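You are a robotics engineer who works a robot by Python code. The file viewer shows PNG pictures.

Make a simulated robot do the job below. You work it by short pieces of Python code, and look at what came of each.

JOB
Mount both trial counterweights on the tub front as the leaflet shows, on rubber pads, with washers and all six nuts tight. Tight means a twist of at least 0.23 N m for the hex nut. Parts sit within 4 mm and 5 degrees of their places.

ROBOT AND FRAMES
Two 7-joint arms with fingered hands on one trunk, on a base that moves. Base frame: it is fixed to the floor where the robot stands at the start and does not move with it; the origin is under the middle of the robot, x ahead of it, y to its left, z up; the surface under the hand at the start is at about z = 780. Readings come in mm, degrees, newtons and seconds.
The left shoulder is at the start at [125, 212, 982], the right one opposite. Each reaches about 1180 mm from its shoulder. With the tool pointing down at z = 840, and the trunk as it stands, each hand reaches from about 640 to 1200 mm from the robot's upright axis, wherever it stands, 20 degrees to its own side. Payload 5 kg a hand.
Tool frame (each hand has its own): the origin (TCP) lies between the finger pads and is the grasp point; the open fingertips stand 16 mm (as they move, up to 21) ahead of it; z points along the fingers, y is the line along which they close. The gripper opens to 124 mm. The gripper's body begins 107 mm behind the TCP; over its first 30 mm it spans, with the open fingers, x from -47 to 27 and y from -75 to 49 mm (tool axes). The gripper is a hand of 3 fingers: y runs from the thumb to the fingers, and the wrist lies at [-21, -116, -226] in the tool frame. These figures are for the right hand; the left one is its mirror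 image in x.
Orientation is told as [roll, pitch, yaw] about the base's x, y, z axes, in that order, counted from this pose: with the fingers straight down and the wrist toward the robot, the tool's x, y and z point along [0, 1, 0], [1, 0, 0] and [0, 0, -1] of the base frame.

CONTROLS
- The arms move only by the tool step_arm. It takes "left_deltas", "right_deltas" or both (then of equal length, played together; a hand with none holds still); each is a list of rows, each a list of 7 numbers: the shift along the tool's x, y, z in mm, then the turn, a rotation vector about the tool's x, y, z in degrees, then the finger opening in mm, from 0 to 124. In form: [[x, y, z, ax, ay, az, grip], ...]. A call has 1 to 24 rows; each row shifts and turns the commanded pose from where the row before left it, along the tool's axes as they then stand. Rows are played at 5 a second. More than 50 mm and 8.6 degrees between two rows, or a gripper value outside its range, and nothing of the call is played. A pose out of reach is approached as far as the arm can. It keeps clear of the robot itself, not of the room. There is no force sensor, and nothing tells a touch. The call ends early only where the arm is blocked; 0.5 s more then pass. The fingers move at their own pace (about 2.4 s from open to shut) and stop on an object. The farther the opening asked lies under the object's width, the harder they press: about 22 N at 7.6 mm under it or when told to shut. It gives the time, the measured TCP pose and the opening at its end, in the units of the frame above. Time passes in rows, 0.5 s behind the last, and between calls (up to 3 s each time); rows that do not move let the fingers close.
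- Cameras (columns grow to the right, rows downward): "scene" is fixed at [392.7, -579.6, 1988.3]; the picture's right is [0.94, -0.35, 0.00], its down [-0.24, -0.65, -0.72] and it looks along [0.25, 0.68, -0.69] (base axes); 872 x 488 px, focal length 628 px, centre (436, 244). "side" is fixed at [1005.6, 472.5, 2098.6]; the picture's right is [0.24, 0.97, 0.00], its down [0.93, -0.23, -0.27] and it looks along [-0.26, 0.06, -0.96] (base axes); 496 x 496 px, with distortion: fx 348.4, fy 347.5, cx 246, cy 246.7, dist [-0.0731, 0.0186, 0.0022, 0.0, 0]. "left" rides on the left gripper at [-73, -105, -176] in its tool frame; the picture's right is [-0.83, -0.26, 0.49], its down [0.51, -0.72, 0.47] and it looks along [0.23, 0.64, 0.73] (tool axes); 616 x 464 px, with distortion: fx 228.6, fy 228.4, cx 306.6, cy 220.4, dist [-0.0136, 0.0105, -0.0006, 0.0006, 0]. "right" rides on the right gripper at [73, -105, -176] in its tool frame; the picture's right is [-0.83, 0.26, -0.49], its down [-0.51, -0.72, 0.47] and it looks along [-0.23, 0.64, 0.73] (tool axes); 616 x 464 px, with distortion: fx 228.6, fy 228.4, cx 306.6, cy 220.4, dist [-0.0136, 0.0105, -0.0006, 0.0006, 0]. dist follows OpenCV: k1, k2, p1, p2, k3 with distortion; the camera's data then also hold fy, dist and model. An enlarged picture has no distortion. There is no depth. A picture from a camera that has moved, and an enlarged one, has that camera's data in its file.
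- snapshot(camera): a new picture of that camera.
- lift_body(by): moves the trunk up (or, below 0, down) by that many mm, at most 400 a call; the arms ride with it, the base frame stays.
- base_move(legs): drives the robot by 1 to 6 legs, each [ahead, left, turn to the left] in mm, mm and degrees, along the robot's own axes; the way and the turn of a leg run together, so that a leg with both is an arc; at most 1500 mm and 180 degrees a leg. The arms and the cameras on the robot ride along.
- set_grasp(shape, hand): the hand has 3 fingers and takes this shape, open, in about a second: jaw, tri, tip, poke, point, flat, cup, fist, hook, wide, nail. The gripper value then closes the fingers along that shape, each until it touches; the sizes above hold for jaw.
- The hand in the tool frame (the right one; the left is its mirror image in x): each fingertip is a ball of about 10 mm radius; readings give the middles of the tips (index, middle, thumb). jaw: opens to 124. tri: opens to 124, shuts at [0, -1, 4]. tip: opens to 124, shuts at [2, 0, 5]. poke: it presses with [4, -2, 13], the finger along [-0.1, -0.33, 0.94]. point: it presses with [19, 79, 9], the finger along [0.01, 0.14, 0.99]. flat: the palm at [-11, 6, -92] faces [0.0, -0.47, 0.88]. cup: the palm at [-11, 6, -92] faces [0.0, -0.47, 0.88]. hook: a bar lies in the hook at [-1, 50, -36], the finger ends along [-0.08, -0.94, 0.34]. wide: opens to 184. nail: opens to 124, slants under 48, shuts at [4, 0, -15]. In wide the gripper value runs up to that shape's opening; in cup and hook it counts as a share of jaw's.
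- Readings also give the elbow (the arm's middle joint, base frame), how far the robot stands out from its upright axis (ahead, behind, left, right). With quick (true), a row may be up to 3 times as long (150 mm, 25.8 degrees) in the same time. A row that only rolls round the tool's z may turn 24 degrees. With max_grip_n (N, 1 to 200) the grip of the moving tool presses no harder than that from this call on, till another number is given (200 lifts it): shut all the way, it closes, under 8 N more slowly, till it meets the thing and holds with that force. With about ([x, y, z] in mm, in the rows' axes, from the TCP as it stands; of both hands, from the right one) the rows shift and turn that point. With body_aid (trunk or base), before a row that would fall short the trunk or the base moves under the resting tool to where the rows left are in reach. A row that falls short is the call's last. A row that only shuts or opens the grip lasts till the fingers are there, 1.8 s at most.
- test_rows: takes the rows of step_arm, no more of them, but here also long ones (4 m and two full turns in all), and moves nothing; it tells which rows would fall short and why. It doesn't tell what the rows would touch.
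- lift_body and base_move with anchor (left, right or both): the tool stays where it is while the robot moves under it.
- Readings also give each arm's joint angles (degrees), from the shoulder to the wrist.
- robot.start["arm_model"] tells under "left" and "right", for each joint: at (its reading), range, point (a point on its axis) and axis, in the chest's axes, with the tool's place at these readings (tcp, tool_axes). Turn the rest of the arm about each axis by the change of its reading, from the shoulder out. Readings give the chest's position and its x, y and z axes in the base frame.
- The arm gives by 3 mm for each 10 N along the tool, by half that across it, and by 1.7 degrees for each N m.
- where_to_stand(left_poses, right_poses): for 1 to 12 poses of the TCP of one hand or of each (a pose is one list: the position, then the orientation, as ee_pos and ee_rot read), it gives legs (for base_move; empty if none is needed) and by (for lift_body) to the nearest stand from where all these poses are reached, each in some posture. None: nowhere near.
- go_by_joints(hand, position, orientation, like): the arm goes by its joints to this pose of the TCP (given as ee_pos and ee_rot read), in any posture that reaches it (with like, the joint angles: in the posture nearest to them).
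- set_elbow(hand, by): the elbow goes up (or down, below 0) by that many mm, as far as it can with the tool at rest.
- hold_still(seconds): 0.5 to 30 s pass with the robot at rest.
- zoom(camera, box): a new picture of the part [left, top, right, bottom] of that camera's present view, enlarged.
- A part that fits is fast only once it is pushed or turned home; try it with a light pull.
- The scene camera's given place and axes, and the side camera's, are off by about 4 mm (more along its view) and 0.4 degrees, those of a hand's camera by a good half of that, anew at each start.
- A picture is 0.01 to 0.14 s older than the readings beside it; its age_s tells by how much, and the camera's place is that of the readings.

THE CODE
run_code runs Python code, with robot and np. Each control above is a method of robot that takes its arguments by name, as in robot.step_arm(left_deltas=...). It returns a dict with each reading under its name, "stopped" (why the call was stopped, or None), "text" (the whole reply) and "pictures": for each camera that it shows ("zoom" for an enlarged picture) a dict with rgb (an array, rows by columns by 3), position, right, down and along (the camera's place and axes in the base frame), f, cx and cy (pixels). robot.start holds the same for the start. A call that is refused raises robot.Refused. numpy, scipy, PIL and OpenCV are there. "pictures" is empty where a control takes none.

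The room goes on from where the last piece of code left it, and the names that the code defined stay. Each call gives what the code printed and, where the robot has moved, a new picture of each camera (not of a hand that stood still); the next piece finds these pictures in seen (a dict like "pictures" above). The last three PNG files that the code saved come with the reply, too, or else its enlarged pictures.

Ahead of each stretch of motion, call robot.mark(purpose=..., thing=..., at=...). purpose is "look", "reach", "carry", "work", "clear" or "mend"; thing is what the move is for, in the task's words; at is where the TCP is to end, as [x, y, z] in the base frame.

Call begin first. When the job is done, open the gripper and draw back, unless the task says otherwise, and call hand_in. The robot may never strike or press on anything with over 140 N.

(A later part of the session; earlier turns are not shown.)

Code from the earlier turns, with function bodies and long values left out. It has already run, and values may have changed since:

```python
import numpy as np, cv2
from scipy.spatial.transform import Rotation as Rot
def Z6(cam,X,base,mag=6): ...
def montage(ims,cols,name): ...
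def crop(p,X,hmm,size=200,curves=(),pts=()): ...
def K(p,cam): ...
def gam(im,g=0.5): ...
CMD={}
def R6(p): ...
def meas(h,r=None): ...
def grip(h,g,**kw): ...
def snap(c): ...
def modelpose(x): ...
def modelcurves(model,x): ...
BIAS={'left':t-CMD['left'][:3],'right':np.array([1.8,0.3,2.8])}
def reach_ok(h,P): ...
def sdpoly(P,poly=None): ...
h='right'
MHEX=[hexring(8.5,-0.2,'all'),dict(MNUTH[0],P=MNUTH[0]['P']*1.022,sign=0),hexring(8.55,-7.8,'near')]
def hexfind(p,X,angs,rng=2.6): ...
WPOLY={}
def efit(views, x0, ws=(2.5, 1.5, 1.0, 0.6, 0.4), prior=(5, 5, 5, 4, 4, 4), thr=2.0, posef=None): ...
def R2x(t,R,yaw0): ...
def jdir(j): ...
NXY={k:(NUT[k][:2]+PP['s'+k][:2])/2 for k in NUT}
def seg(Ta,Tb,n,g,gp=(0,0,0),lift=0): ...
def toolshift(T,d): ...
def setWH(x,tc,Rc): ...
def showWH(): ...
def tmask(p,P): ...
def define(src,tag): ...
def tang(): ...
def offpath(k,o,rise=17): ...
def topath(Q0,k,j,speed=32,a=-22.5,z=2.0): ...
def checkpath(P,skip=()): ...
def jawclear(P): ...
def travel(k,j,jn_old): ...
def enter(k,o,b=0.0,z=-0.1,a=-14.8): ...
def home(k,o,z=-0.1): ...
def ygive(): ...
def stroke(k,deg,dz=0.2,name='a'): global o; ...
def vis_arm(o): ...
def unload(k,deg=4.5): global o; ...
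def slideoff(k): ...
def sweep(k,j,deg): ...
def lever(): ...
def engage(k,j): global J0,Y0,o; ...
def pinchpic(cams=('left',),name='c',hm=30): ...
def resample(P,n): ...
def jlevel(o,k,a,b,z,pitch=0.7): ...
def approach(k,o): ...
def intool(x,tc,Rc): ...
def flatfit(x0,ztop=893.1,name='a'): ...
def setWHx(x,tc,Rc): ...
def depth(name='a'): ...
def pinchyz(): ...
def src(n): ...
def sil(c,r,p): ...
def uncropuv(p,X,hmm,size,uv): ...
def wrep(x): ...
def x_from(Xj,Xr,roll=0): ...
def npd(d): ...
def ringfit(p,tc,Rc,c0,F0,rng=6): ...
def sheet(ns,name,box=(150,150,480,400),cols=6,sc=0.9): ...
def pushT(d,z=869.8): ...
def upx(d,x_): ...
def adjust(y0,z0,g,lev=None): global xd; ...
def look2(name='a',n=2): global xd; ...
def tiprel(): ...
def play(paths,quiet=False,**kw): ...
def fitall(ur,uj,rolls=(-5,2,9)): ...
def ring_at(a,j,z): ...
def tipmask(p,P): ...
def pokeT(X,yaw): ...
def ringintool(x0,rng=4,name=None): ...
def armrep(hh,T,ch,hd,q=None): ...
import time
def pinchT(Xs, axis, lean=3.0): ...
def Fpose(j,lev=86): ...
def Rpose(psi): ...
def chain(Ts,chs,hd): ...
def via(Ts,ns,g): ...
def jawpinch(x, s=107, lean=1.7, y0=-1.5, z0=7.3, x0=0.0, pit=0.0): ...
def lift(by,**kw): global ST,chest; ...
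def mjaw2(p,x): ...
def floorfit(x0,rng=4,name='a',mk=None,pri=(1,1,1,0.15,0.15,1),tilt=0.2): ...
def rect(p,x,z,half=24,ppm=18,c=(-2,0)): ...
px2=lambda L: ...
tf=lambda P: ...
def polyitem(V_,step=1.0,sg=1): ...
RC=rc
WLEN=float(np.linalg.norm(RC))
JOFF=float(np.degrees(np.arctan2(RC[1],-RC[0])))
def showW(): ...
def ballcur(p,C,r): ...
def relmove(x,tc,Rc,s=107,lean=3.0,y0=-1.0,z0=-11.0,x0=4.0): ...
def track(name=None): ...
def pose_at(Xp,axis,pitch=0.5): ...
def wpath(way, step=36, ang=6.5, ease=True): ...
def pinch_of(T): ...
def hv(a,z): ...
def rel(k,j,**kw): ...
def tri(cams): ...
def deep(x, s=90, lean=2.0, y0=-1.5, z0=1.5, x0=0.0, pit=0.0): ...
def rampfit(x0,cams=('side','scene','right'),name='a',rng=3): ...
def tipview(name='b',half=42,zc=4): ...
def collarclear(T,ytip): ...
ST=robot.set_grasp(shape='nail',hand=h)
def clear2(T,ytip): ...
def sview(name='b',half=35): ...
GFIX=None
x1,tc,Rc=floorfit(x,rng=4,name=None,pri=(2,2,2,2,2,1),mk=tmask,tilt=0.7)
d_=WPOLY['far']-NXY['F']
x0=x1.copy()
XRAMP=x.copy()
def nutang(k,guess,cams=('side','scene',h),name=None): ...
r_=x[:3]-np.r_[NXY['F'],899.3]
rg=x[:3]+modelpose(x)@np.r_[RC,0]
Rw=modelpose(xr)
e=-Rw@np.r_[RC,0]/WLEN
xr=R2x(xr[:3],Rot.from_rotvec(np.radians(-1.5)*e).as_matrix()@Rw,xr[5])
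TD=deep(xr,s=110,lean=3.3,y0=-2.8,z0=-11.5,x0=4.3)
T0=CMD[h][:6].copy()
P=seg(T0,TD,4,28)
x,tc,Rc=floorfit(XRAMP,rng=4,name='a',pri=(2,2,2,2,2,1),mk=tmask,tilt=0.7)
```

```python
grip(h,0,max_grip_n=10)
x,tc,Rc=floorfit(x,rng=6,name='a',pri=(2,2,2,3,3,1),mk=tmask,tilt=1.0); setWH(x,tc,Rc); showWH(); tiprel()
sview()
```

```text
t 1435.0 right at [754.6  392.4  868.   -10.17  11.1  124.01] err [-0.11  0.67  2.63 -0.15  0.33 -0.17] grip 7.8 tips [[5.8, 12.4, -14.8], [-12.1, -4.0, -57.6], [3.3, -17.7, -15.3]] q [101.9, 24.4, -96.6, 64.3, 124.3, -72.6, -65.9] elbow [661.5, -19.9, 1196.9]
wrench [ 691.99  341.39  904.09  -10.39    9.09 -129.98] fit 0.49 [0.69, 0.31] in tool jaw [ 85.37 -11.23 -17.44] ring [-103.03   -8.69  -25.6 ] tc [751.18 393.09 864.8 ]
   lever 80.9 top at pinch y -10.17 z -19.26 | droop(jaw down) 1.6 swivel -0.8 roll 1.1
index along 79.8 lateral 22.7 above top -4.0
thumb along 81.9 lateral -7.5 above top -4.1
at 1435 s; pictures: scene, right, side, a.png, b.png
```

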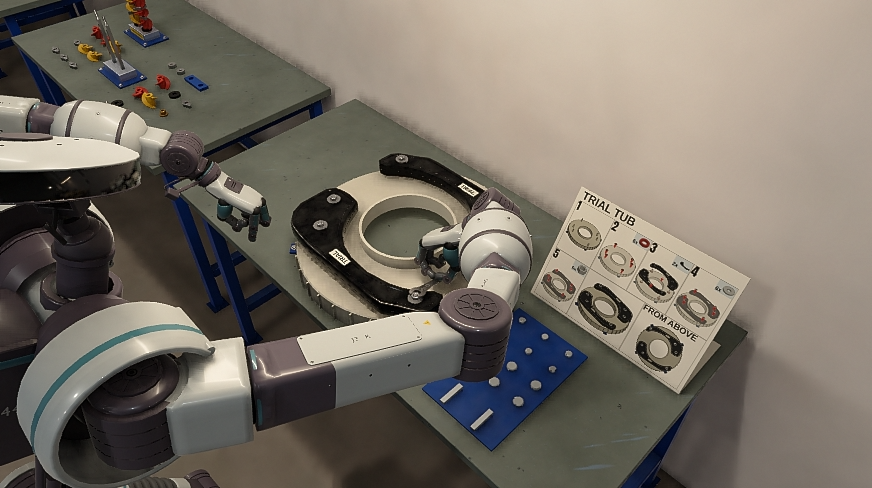

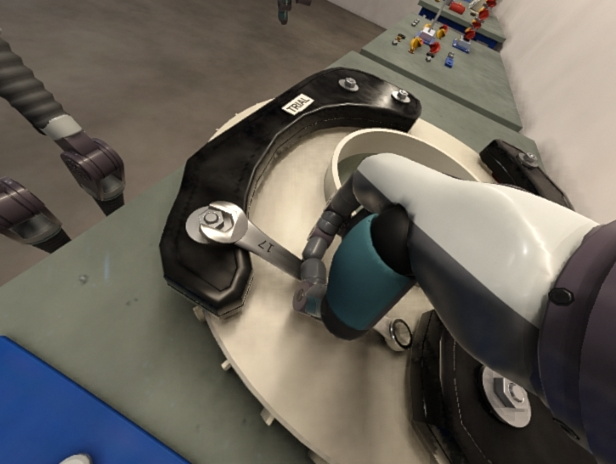

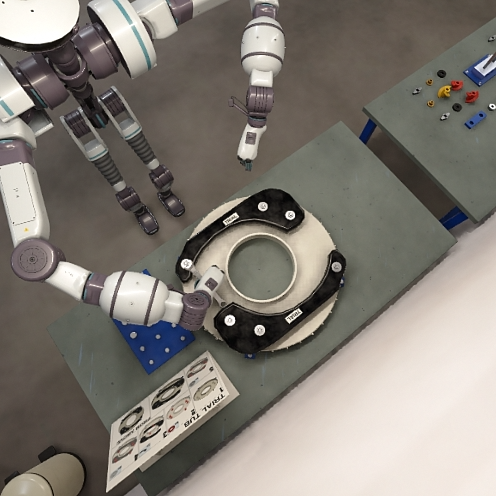

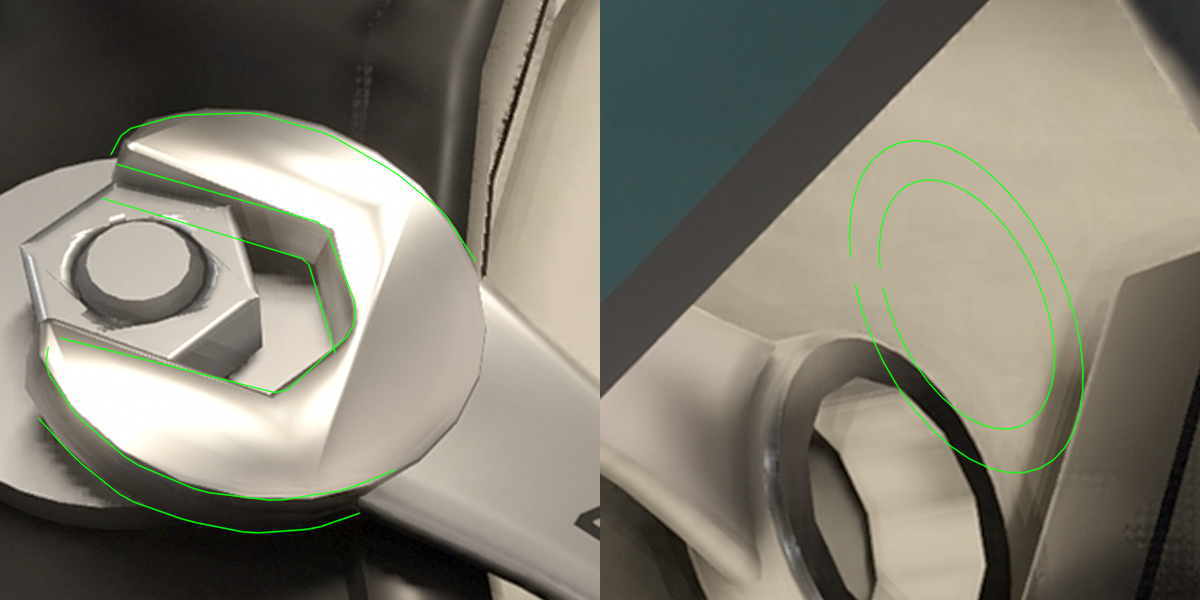

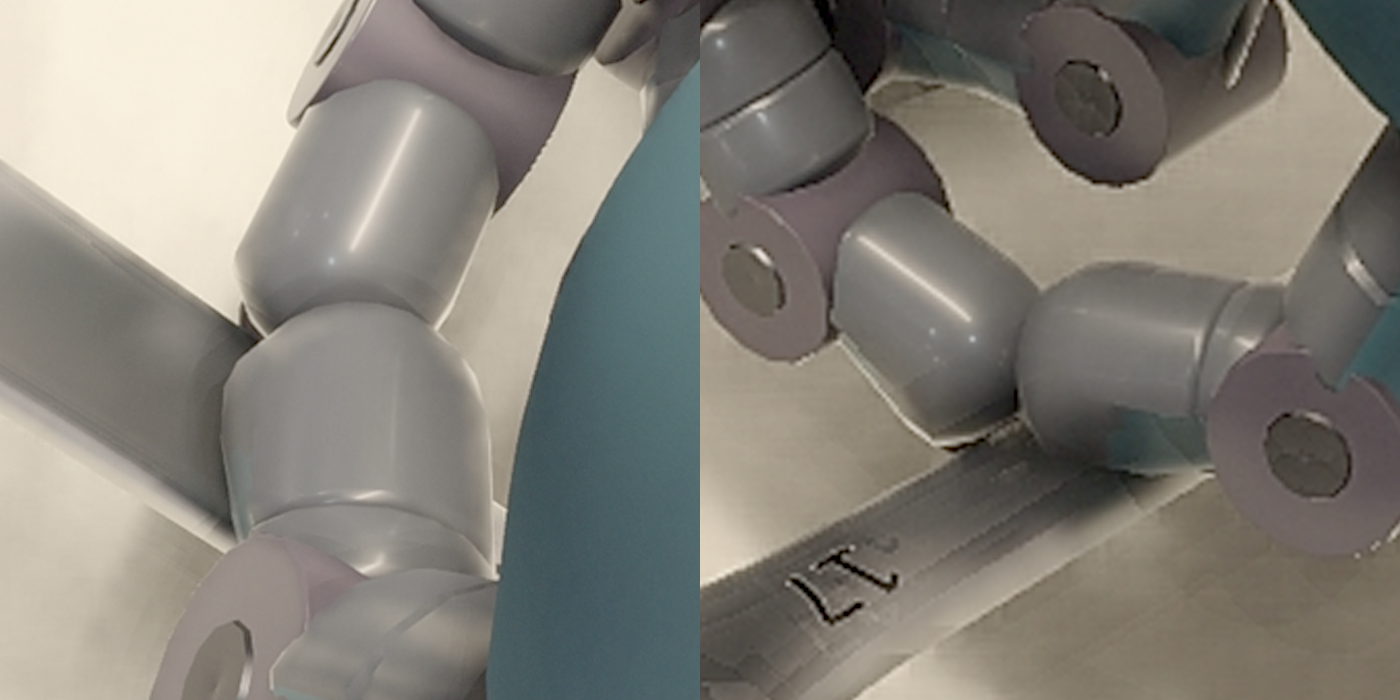

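```python
print(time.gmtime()[3:5])
robot.mark(purpose='mend',thing='wrench',at=[float(v) for v in CMD[h][:3].round(0)])
T0=CMD[h][:6].copy()
play({h:np.array([np.r_[T0,0],np.r_[toolshift(T0,[0,0,-8]),0],np.r_[toolshift(T0,[0,-2,-11]),34],np.r_[toolshift(T0,[0,-5,-11]),34],np.r_[toolshift(T0,[0,-7,-11]),34]])},max_grip_n=10)
x0=x_from(np.r_[687.5,341.5,898.5],np.r_[687.5+182*np.cos(np.radians(31)),341.5+182*np.sin(np.radians(31)),853.2]); x0[5]+=JOFF-14.2
x,tc,Rc=rampfit(x0,name=None,rng=9); x,tc,Rc=rampfit(x,name='a',rng=3); XRAMP=x.copy()
x1,tc,Rc=floorfit(x,rng=4,name=None,pri=(2,2,2,2,2,1),mk=tmask,tilt=0.7); setWH(x1,tc,Rc); showWH(); tiprel()
nutang('F',17,cams=('scene',h),name='b')
rg=x[:3]+modelpose(x)@np.r_[RC,0]; print('ring to far weight',sdpoly(rg[None,:2],WPOLY['far']))
```

```text
(10, 37)
t 1436.6 right at [761.7  387.6  876.3  -10.23  10.82 123.99] err [ 0.99 -0.27  0.02 -0.2   0.05 -0.19] grip 33.1 tips [[4.3, 26.7, -14.0], [-12.1, -4.0, -57.6], [2.6, -27.2, -15.8]] q [102.3, 24.8, -95.9, 63.9, 124.2, -73.7, -66.1] elbow [661.0, -24.8, 1199.0]
   side jaw 0.8 [-2.4 -3.8  1. ]
   side ring 0.94 [ 4.9 -8.1 -0.4]
   scene jaw 0.82 [1.  1.1 1.2]
   scene ring 0.39 [-7.6 -3.7 -6.3]
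   right jaw 0.83 [ 0.7  0.3 -0.3]
   right ring 0.71 [ 6.2 -7.2 -3.4]
wrench [ 688.26  341.82  899.3    -9.48   11.97 -136.48] roll 2.8 axis 207.9 slope 15.0 fit 0.49 ring [849.9 427.4 853.3]
   side jaw 0.78 [-1.9 -1.9  0.7]
   side ring 0.93 [-0.7  0.4  0.1]
   scene jaw 0.84 [-0.1  0.5  0.4]
   scene ring 0.21 [ 1.8 -3.2 -2.1]
   right jaw 0.85 [ 0.5 -0.  -0.3]
   right ring 0.72 [-0.5 -0.7 -0.6]
wrench [ 688.31  341.91  899.05   -9.17   12.06 -136.5 ] roll 2.4 axis 207.9 slope 15.0 fit 0.53 ring [850.  427.6 853.3]
wrench [ 688.59  341.7   898.72  -12.1    10.96 -136.08] fit 0.79 [0.85, 0.7] in tool jaw [88.91  1.3  -0.91] ring [-98.82 -16.77  -1.05] tc [760.7  388.09 875.15]
   lever 84.8 top at pinch y -6.87 z 0.78 | droop(jaw down) -0.9 swivel 5.5 roll 1.6
index along 81.6 lateral 33.0 above top 15.7
thumb along 88.4 lateral -20.5 above top 16.0
F scene 0.77 0.91 [-0.12  0.09] 13.5
F right 0.8 0.67 [ 1.42 -0.3 ] 12.7
ring to far weight [13.51]
at 1437 s; pictures: scene, right, side, a.png, b.png
```

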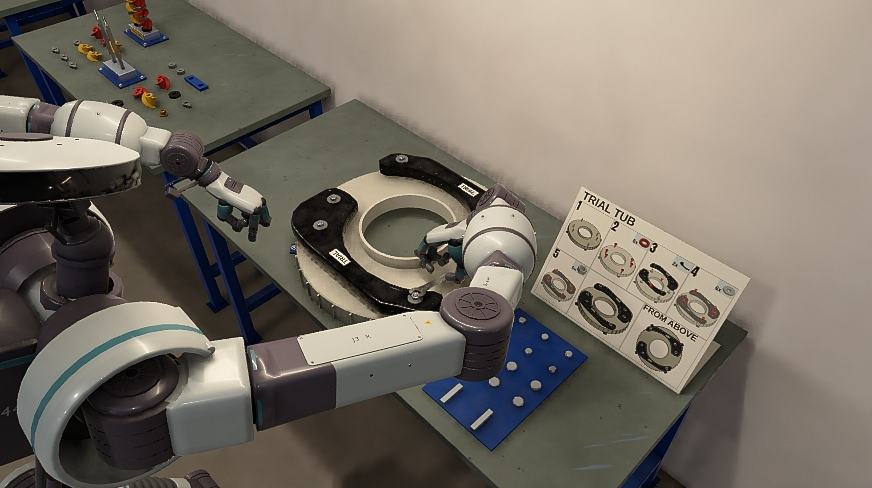

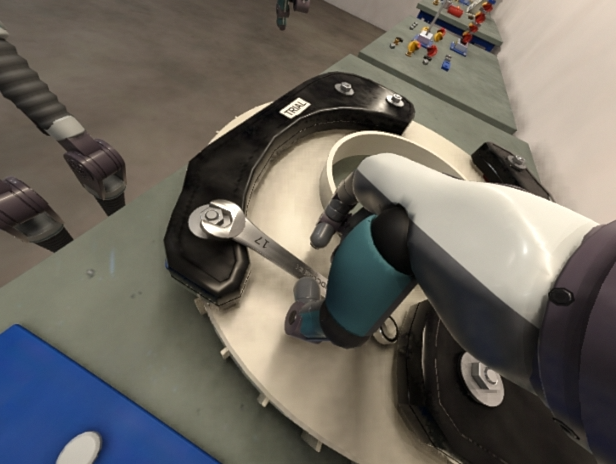

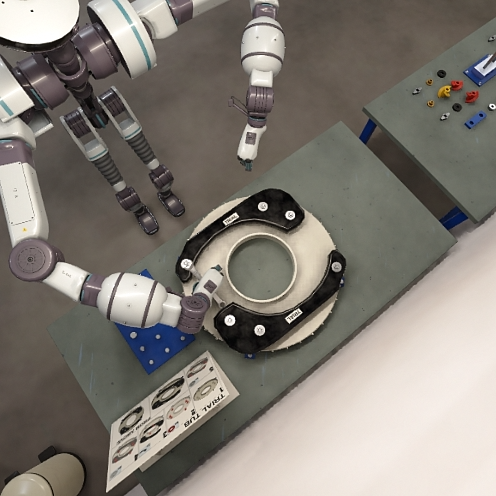

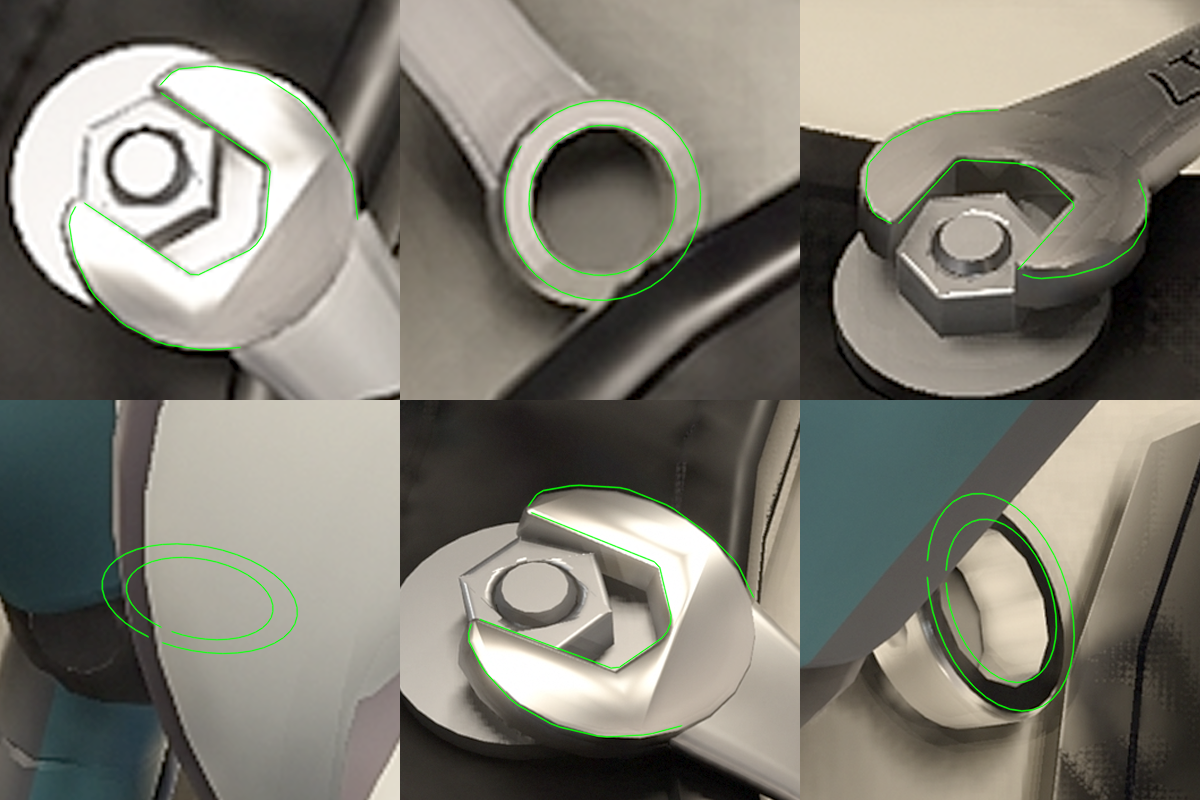

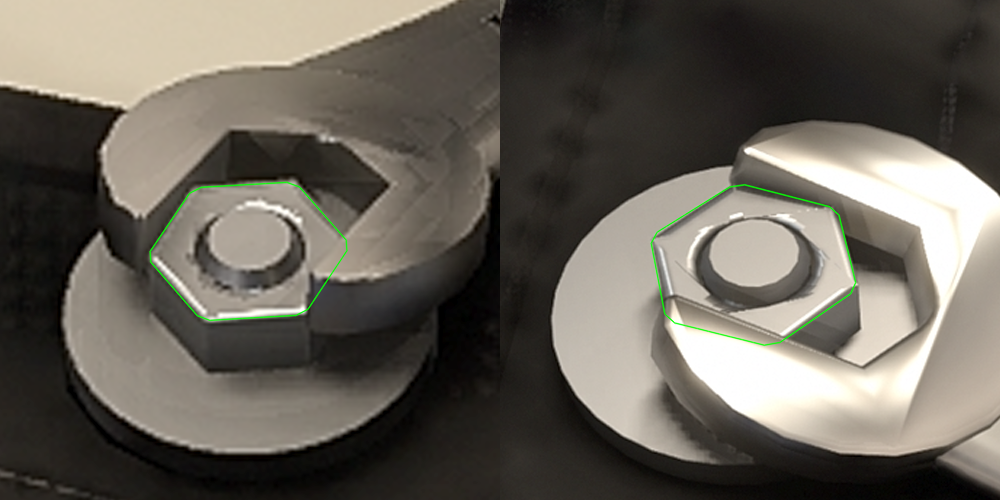

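```python
XRAMP=x1.copy(); XRAMP[:3]=[688.3,341.9,899.0]
Rw=modelpose(XRAMP); e=-Rw@np.r_[RC,0]/WLEN; print('roll',np.degrees(np.arcsin(np.cross(Rw[:,2],e)[2])))
TD=deep(XRAMP,s=107,lean=3.3,y0=-3.0,z0=-22.3,x0=4.3); print(TD,TD-CMD[h][:6])
robot.mark(purpose='reach',thing='wrench',at=[float(v) for v in TD[:3].round(0)])
T0=CMD[h][:6].copy(); Tp=toolshift(TD,[0,0,-19])
P=np.vstack([seg(T0,Tp,2,32),[np.r_[toolshift(TD,[0,0,-d]),g_] for d,g_ in ((12,28),(5,28),(0,24))]]); P[0,6]=34; reach_ok(h,P)
play({h:P},max_grip_n=12)
x,tc,Rc=floorfit(XRAMP,rng=4,name='a',pri=(2,2,2,2,2,1),mk=tmask,tilt=0.7); setWH(x,tc,Rc); showWH(); tiprel()
sview()
```

```text
roll 5.302381644749522
[755.82 379.43 854.11  -9.17  12.56 118.18] [ -4.9   -8.43 -22.17   0.86   1.79  -6.  ]
t 1438.1 right at [755.   379.   854.2   -9.52  12.58 118.27] err [-0.82 -0.43  0.09 -0.36  0.02  0.09] grip 24.6 tips [[5.1, 20.9, -14.8], [-12.0, -5.6, -56.3], [3.4, -23.9, -16.7]] q [101.2, 27.0, -96.8, 66.9, 124.0, -68.7, -61.5] elbow [659.5, -41.9, 1191.0]
wrench [ 689.85  342.96  900.62  -12.09   10.79 -136.07] fit 0.82 [0.82, 0.93] in tool jaw [ 85.4   -3.86 -23.64] ring [-103.16   -3.8   -27.29] tc [755.64 381.09 854.96]
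   lever 80.9 top at pinch y -3.93 z -23.52 | droop(jaw down) 0.2 swivel 0.0 roll 3.2
index along 80.3 lateral 25.3 above top -7.3
thumb along 82.0 lateral -19.6 above top -7.9
at 1438 s; pictures: scene, right, side, a.png, b.png
```

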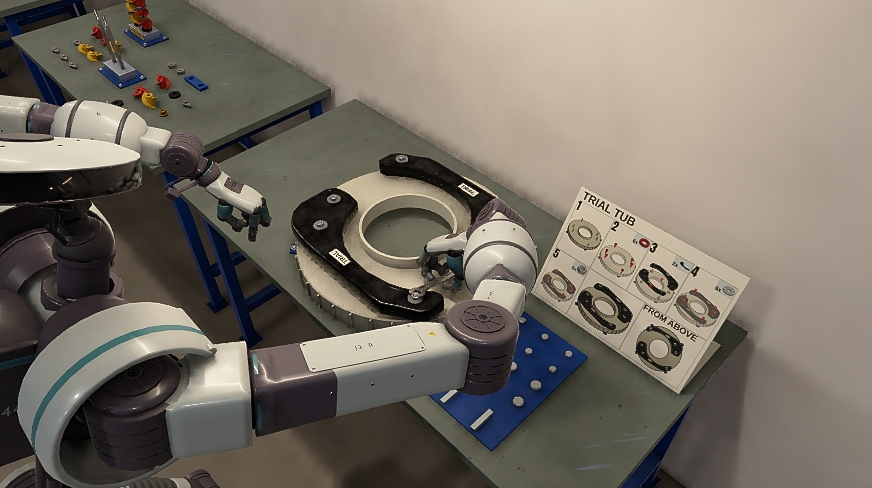

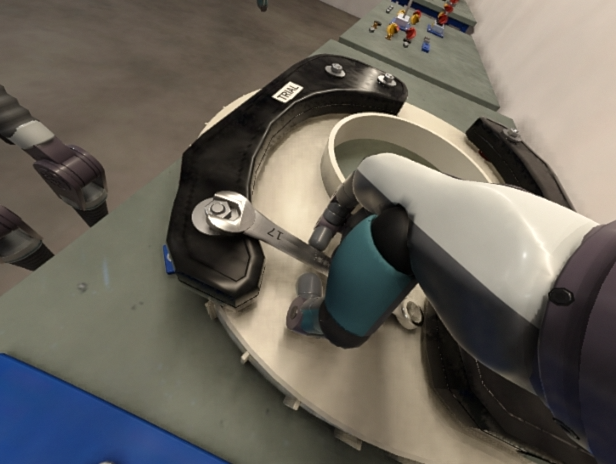

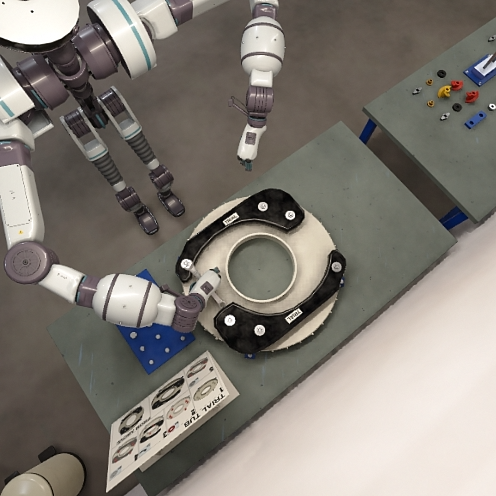

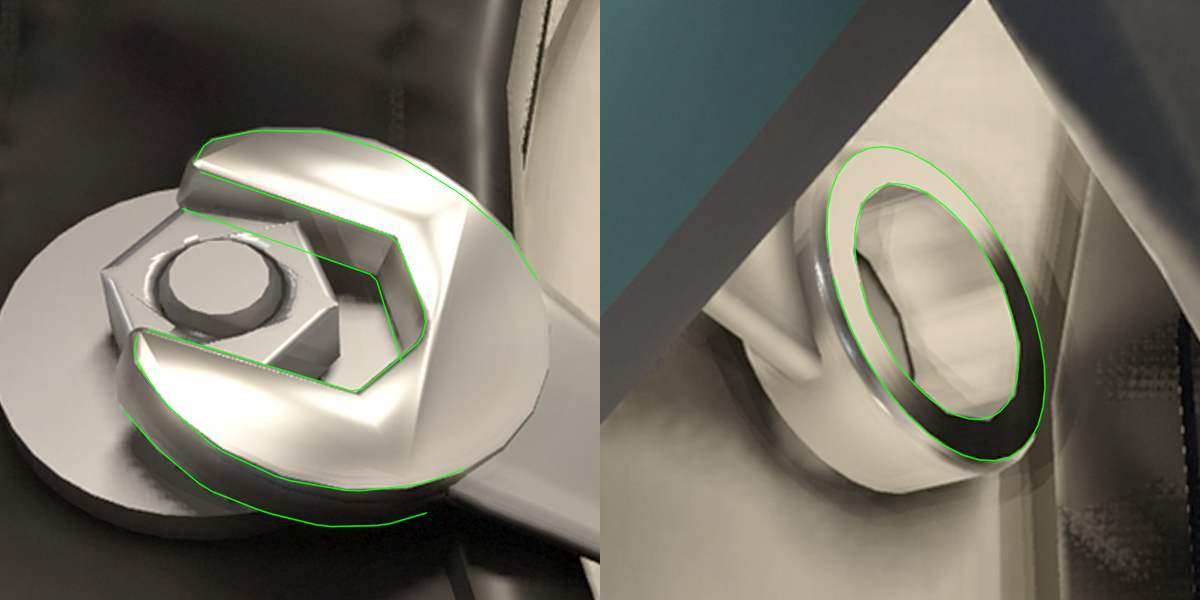

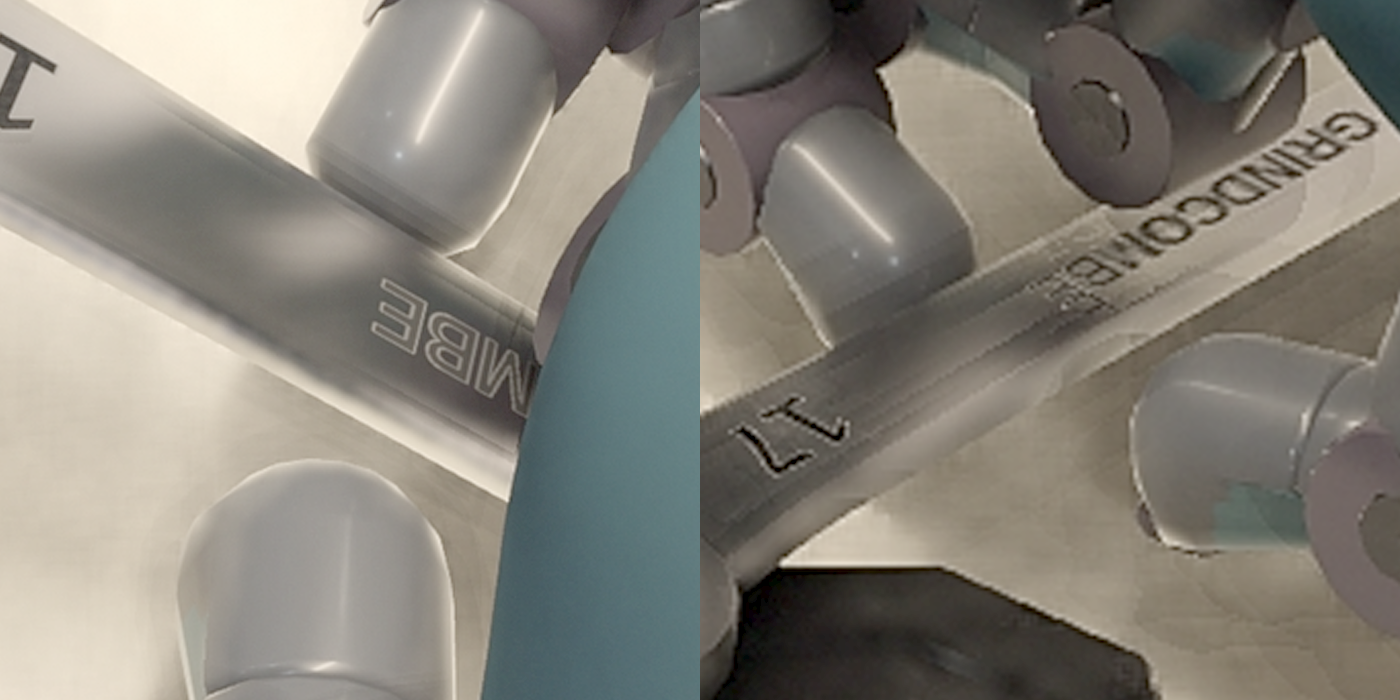

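```python
import time
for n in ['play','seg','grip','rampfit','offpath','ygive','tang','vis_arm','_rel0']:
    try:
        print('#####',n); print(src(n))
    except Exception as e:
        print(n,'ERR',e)
print(CMD[h], GFIX, ST[h+'_fingertips'] if h+'_fingertips' in ST else None)
showWH(); tiprel()
sview('b')
```

```text
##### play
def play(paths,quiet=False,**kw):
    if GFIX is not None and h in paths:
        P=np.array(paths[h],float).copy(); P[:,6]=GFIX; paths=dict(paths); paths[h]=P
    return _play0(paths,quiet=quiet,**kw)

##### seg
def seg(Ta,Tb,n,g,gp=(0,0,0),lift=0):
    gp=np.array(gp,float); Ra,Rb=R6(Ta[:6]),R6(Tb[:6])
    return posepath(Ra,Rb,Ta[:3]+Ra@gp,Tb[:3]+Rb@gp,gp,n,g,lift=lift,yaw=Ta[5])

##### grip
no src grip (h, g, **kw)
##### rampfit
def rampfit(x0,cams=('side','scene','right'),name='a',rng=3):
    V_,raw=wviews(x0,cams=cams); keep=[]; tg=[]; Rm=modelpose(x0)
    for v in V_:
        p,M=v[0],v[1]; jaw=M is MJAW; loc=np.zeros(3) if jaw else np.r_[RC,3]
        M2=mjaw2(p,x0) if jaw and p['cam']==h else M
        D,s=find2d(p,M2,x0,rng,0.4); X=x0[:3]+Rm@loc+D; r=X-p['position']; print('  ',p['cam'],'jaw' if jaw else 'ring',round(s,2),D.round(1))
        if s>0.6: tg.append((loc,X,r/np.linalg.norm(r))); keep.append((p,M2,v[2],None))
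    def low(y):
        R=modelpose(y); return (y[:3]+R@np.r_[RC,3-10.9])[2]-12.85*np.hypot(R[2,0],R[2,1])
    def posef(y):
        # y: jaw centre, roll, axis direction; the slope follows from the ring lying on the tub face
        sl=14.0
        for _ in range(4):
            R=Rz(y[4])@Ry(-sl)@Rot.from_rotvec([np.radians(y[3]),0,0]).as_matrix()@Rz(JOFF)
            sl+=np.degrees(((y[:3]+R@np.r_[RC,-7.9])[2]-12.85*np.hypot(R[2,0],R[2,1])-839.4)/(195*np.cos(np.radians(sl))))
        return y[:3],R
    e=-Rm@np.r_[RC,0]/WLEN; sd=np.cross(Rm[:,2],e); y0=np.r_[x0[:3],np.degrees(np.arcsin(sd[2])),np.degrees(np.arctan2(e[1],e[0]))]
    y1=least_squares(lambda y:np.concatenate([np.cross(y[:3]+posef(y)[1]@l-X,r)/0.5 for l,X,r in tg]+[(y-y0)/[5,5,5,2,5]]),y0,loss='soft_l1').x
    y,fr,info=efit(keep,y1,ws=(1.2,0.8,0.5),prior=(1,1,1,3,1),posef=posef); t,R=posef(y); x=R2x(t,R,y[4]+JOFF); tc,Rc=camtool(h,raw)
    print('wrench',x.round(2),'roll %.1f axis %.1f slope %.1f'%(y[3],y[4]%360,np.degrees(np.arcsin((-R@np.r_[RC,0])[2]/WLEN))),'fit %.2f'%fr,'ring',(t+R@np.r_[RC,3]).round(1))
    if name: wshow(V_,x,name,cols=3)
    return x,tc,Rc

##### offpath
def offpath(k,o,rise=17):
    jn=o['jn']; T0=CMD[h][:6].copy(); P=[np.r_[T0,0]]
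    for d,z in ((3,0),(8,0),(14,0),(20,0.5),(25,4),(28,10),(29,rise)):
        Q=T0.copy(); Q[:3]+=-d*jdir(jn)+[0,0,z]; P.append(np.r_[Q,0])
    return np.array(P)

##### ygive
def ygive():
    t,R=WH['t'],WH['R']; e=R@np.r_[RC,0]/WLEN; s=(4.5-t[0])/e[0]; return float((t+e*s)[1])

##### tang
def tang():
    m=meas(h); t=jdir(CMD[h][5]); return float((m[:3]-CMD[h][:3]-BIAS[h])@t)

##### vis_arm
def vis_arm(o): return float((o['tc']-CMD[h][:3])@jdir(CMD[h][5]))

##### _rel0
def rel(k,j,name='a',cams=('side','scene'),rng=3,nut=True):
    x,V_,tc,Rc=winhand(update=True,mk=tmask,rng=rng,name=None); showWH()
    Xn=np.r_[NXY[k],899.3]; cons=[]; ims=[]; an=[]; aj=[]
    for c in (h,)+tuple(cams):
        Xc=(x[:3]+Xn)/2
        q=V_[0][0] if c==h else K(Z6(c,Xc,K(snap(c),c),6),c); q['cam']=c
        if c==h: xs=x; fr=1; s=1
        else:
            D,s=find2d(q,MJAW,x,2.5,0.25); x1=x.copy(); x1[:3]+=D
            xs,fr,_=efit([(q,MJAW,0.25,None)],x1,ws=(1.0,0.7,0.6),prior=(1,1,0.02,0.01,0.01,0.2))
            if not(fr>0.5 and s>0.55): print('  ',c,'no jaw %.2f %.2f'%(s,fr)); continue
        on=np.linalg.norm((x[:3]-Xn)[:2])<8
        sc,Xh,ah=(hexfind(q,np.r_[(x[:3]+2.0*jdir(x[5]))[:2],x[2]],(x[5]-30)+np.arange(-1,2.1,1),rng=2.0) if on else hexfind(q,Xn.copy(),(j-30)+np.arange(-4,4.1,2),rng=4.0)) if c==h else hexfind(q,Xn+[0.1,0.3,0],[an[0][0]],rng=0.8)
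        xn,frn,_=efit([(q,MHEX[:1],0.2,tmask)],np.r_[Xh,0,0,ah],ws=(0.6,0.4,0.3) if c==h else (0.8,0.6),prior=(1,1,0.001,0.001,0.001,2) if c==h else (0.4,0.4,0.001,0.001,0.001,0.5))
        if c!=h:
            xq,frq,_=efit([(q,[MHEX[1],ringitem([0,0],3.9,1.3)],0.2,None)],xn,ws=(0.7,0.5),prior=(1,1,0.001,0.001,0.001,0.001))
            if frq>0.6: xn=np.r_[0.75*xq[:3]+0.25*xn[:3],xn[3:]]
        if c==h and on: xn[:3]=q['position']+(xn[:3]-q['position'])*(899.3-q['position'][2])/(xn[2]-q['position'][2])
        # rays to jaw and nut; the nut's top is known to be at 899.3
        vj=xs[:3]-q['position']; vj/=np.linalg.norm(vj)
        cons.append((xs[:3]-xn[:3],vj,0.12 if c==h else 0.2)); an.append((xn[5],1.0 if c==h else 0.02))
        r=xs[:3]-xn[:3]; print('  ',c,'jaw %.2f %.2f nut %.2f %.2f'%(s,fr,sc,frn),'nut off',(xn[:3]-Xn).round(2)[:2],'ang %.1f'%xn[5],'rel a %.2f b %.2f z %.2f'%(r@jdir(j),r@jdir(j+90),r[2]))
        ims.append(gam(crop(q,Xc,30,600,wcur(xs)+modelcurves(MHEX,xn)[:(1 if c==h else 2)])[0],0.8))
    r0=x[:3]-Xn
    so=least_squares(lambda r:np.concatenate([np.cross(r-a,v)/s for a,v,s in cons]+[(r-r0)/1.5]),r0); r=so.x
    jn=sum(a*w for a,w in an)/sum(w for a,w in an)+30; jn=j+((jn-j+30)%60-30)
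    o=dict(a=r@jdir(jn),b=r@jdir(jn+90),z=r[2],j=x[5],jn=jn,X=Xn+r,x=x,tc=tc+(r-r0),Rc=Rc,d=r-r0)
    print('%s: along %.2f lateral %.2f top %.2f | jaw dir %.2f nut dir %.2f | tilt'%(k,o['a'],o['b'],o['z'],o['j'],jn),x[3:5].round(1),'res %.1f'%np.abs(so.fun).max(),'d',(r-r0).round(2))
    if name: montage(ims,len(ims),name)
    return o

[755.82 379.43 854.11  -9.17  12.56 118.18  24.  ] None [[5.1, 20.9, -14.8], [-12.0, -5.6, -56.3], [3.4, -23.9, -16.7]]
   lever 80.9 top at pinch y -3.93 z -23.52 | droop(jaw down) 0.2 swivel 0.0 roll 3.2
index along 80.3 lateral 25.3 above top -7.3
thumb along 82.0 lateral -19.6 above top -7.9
at 1438 s; pictures: b.png
```

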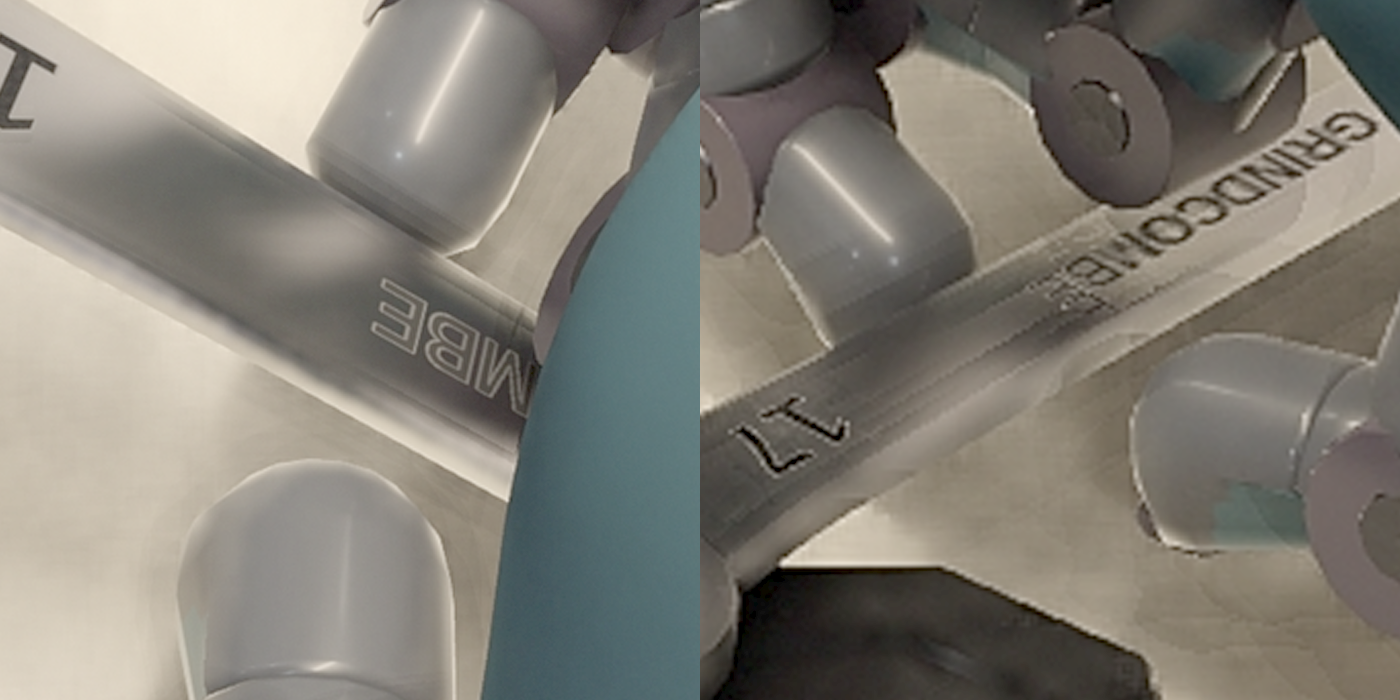

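```python
robot.mark(purpose='mend',thing='wrench',at=[756,378,854])
T=CMD[h][:6].copy(); T[:3]+=R6(T)@[0,-1.5,0]
GFIX=None
play({h:np.array([np.r_[CMD[h][:6],24],np.r_[T,15],np.r_[T,15],np.r_[T,15]])},max_grip_n=12)
print(ST[h+'_fingertips'], meas(h)[:3]-CMD[h][:3]-BIAS[h])
XR,tc,Rc=rampfit(XRAMP,name=None); setWH(XR,tc,Rc); showWH(); tiprel()
sview('b')
```

```text
t 1439.2 right at [755.8  377.3  853.6   -9.52  12.58 118.27] err [-0.73 -0.82 -0.56 -0.36  0.02  0.09] grip 16.6 tips [[5.4, 17.1, -13.8], [-11.8, -4.9, -57.3], [3.0, -19.8, -16.7]] q [101.1, 27.2, -96.7, 66.9, 123.9, -68.8, -61.6] elbow [661.3, -45.6, 1189.3]
[[5.4, 17.1, -13.8], [-11.8, -4.9, -57.3], [3.0, -19.8, -16.7]] [-0.13 -1.12 -1.06]
   side jaw 0.78 [-0.8 -0.5  0.3]
   side ring 0.88 [-0.6  0.   0.1]
   scene jaw 0.89 [0.3 0.4 0.4]
   scene ring 0.1 [ 2.3 -2.2 -1. ]
   right jaw 0.82 [ 0.  -0.3 -0.1]
   right ring 0.91 [ 0.6 -0.1  0.1]
wrench [ 687.77  341.82  897.83  -10.04   11.17 -136.56] roll 3.7 axis 207.7 slope 14.6 fit 0.62 ring [850.  427.1 853.3]
   lever 81.0 top at pinch y -1.49 z -22.78 | droop(jaw down) 0.9 swivel 0.3 roll 1.3
index along 79.9 lateral 18.8 above top -8.5
thumb along 82.5 lateral -18.2 above top -6.5
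at 1439 s; pictures: scene, right, side, b.png
```

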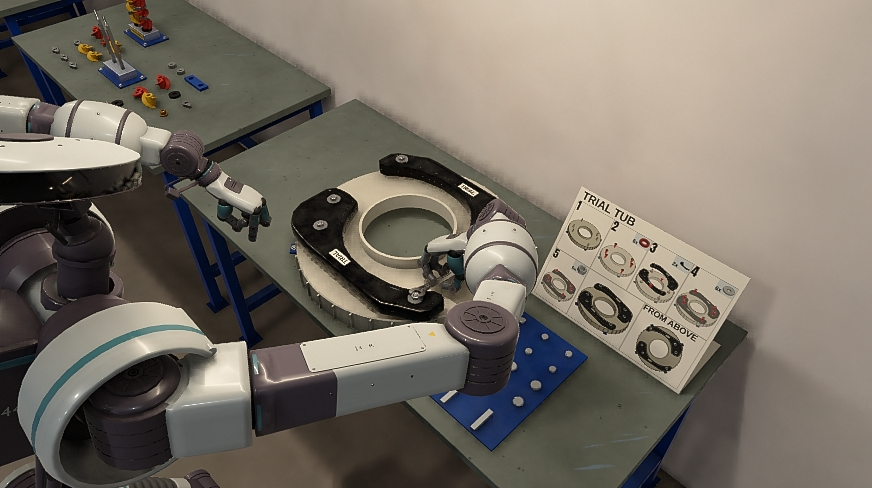

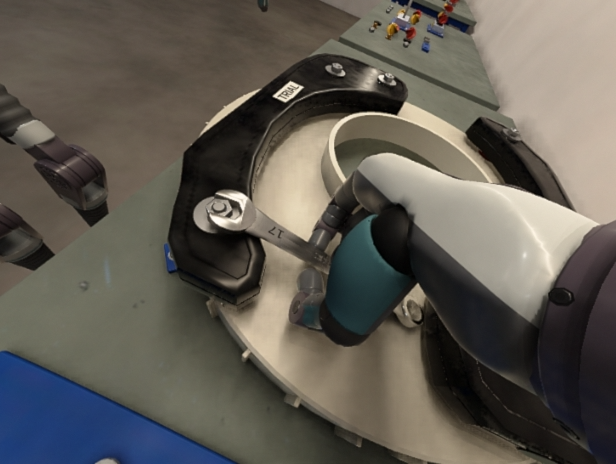

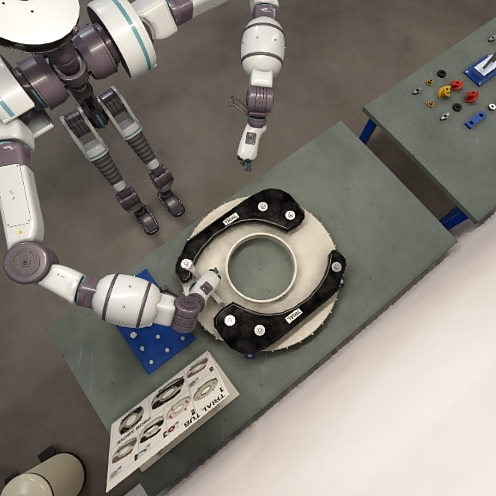

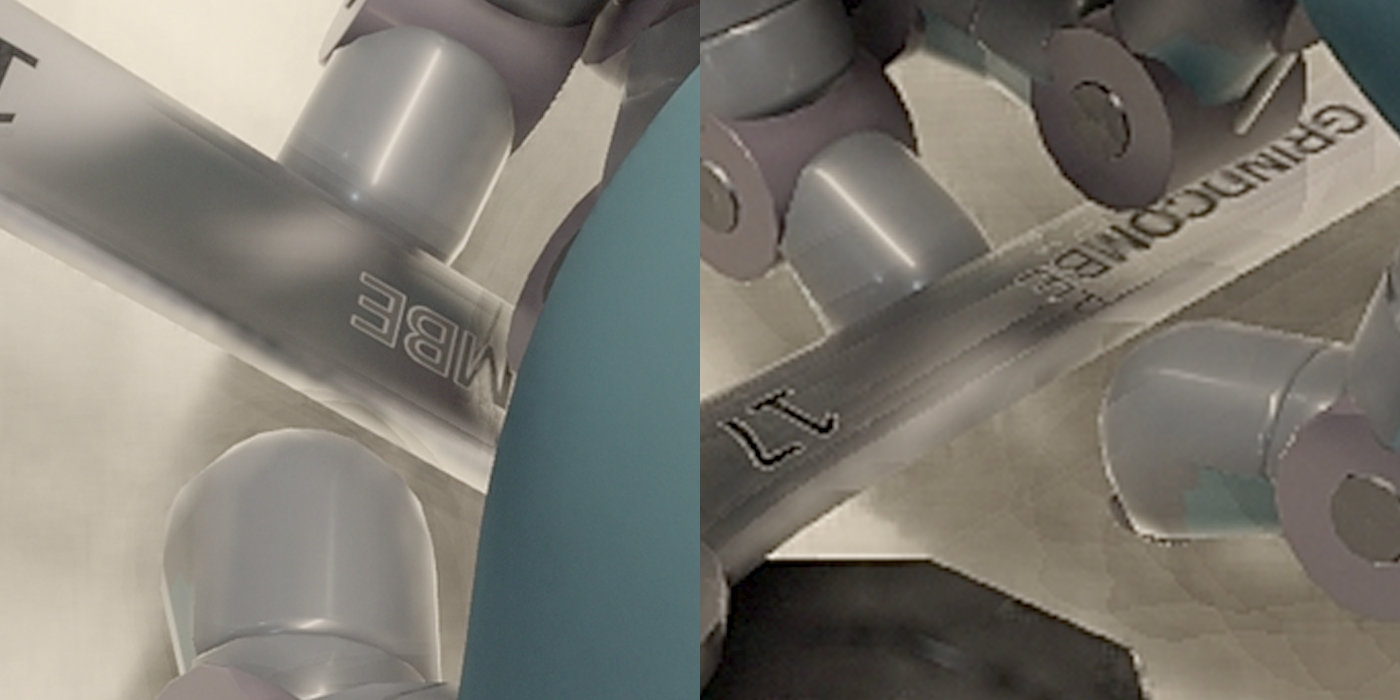

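```python
T=CMD[h][:6].copy()
play({h:np.array([np.r_[T,15],np.r_[T,11],np.r_[T,11],np.r_[T,11]])},max_grip_n=12)
print(ST[h+'_fingertips'], meas(h)[:3]-CMD[h][:3]-BIAS[h])
XR,tc,Rc=rampfit(XR,name=None); setWH(XR,tc,Rc); showWH(); tiprel()
sview('b')
```

```text
t 1440.5 right at [755.3  377.3  853.4   -9.41  12.42 118.18] err [-1.23 -0.82 -0.76 -0.24 -0.14 -0.01] grip 11.1 tips [[6.1, 13.0, -14.7], [-11.4, -4.2, -60.8], [3.2, -17.1, -17.1]] q [101.1, 27.2, -96.8, 67.0, 123.9, -68.8, -61.5] elbow [661.3, -45.6, 1189.3]
[[6.1, 13.0, -14.7], [-11.4, -4.2, -60.8], [3.2, -17.1, -17.1]] [-0.63 -1.12 -1.26]
   side jaw 0.78 [-2.1 -2.4  0.8]
   side ring 0.9 [-0.8 -0.9  0.1]
   scene jaw 0.87 [0.5 0.9 0.9]
   scene ring 0.12 [ 2.9 -0.9  0.4]
   right jaw 0.85 [-0.7 -0.8  0.1]
   right ring 0.78 [ 0.4 -1.4 -0.9]
wrench [ 687.59  341.27  899.08   -8.5    12.45 -137.07] roll 1.8 axis 207.4 slope 15.0 fit 0.56 ring [850.  425.6 853.3]
   lever 81.4 top at pinch y -2.49 z -23.65 | droop(jaw down) 0.5 swivel 0.6 roll -0.7
index along 79.6 lateral 15.4 above top -9.1
thumb along 82.8 lateral -14.7 above top -6.4
at 1440 s; pictures: scene, right, side, b.png
```

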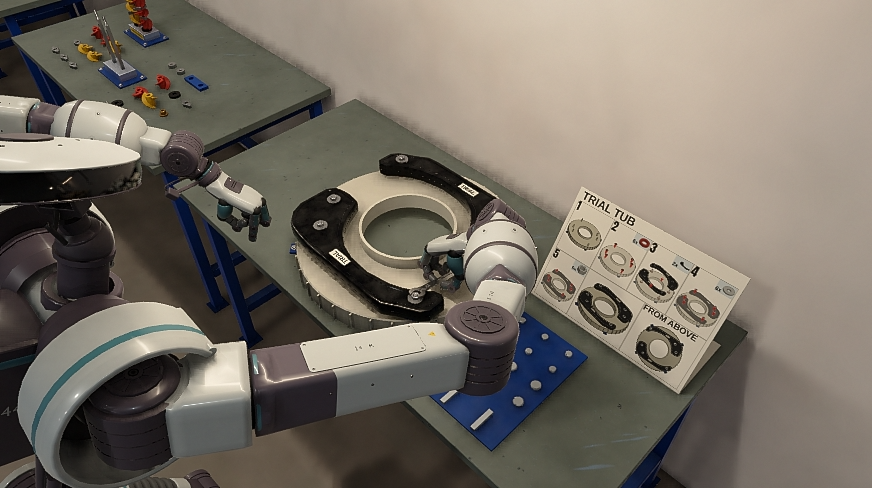

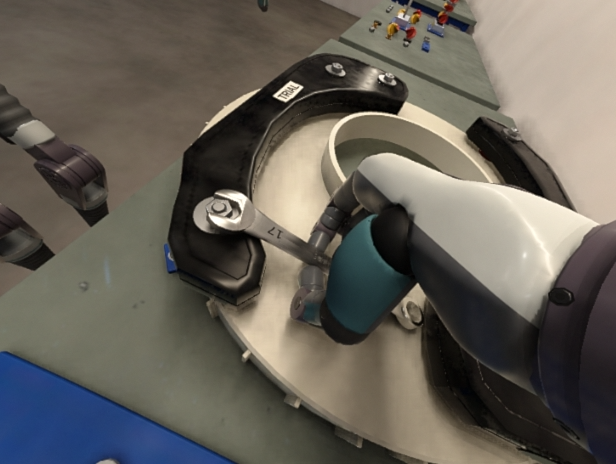

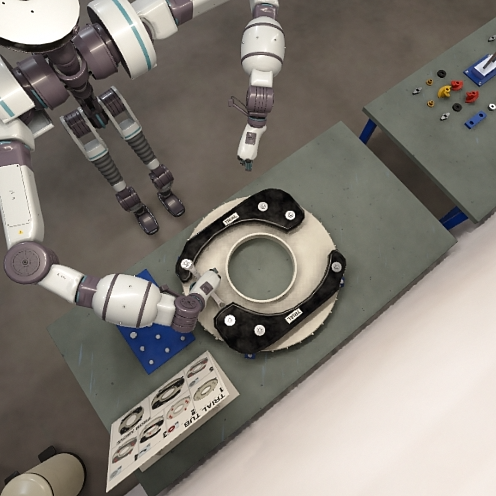

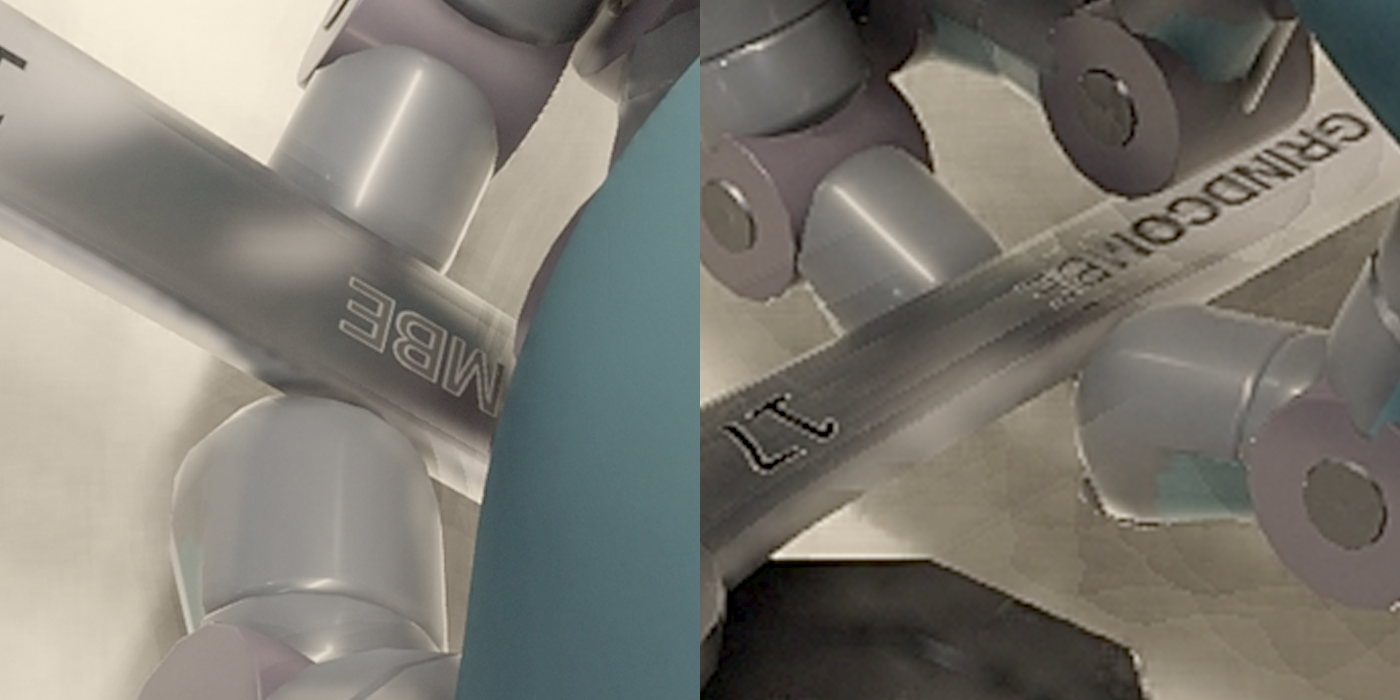

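```python
T=CMD[h][:6].copy()
play({h:np.array([np.r_[T,11],np.r_[T,7.5],np.r_[T,7.5],np.r_[T,7.5]])},max_grip_n=12)
print(ST[h+'_fingertips'], meas(h)[:3]-CMD[h][:3]-BIAS[h])
XR,tc,Rc=rampfit(XR,name=None); setWH(XR,tc,Rc); showWH(); tiprel()
sview('b')
```

```text
t 1441.6 right at [755.9  376.9  853.2   -9.41  12.42 118.18] err [-0.63 -1.22 -0.96 -0.24 -0.14 -0.01] grip 5.0 tips [[5.2, 10.2, -15.1], [-13.3, -3.7, -65.7], [3.0, -12.2, -18.4]] q [101.1, 27.2, -96.8, 66.8, 123.9, -68.8, -61.6] elbow [662.4, -43.8, 1189.8]
[[5.2, 10.2, -15.1], [-13.3, -3.7, -65.7], [3.0, -12.2, -18.4]] [-0.03 -1.52 -1.46]
   side jaw 0.8 [ 0.9  2.3 -0.5]
   side ring 0.34 [ 0.6 -1.3 -0. ]
   scene jaw 0.81 [2.4 1.6 2. ]
   scene ring 0.13 [ 1.8 -3.2 -2.1]
   right jaw 0.51 [ 1.8  2.4 -0.1]
   right ring 0.32 [-1.3  1.5  0.6]
wrench [ 690.96  344.47  900.68   -7.79   13.35 -135.25] roll 0.2 axis 209.4 slope 15.5 fit 0.67 ring [850.  434.2 853.3]
   lever 77.6 top at pinch y 0.14 z -26.64 | droop(jaw down) -0.1 swivel -1.4 roll -1.9
index along 77.2 lateral 9.7 above top -11.9
thumb along 78.9 lateral -12.6 above top -7.8
at 1444 s; pictures: scene, right, side, b.png
```

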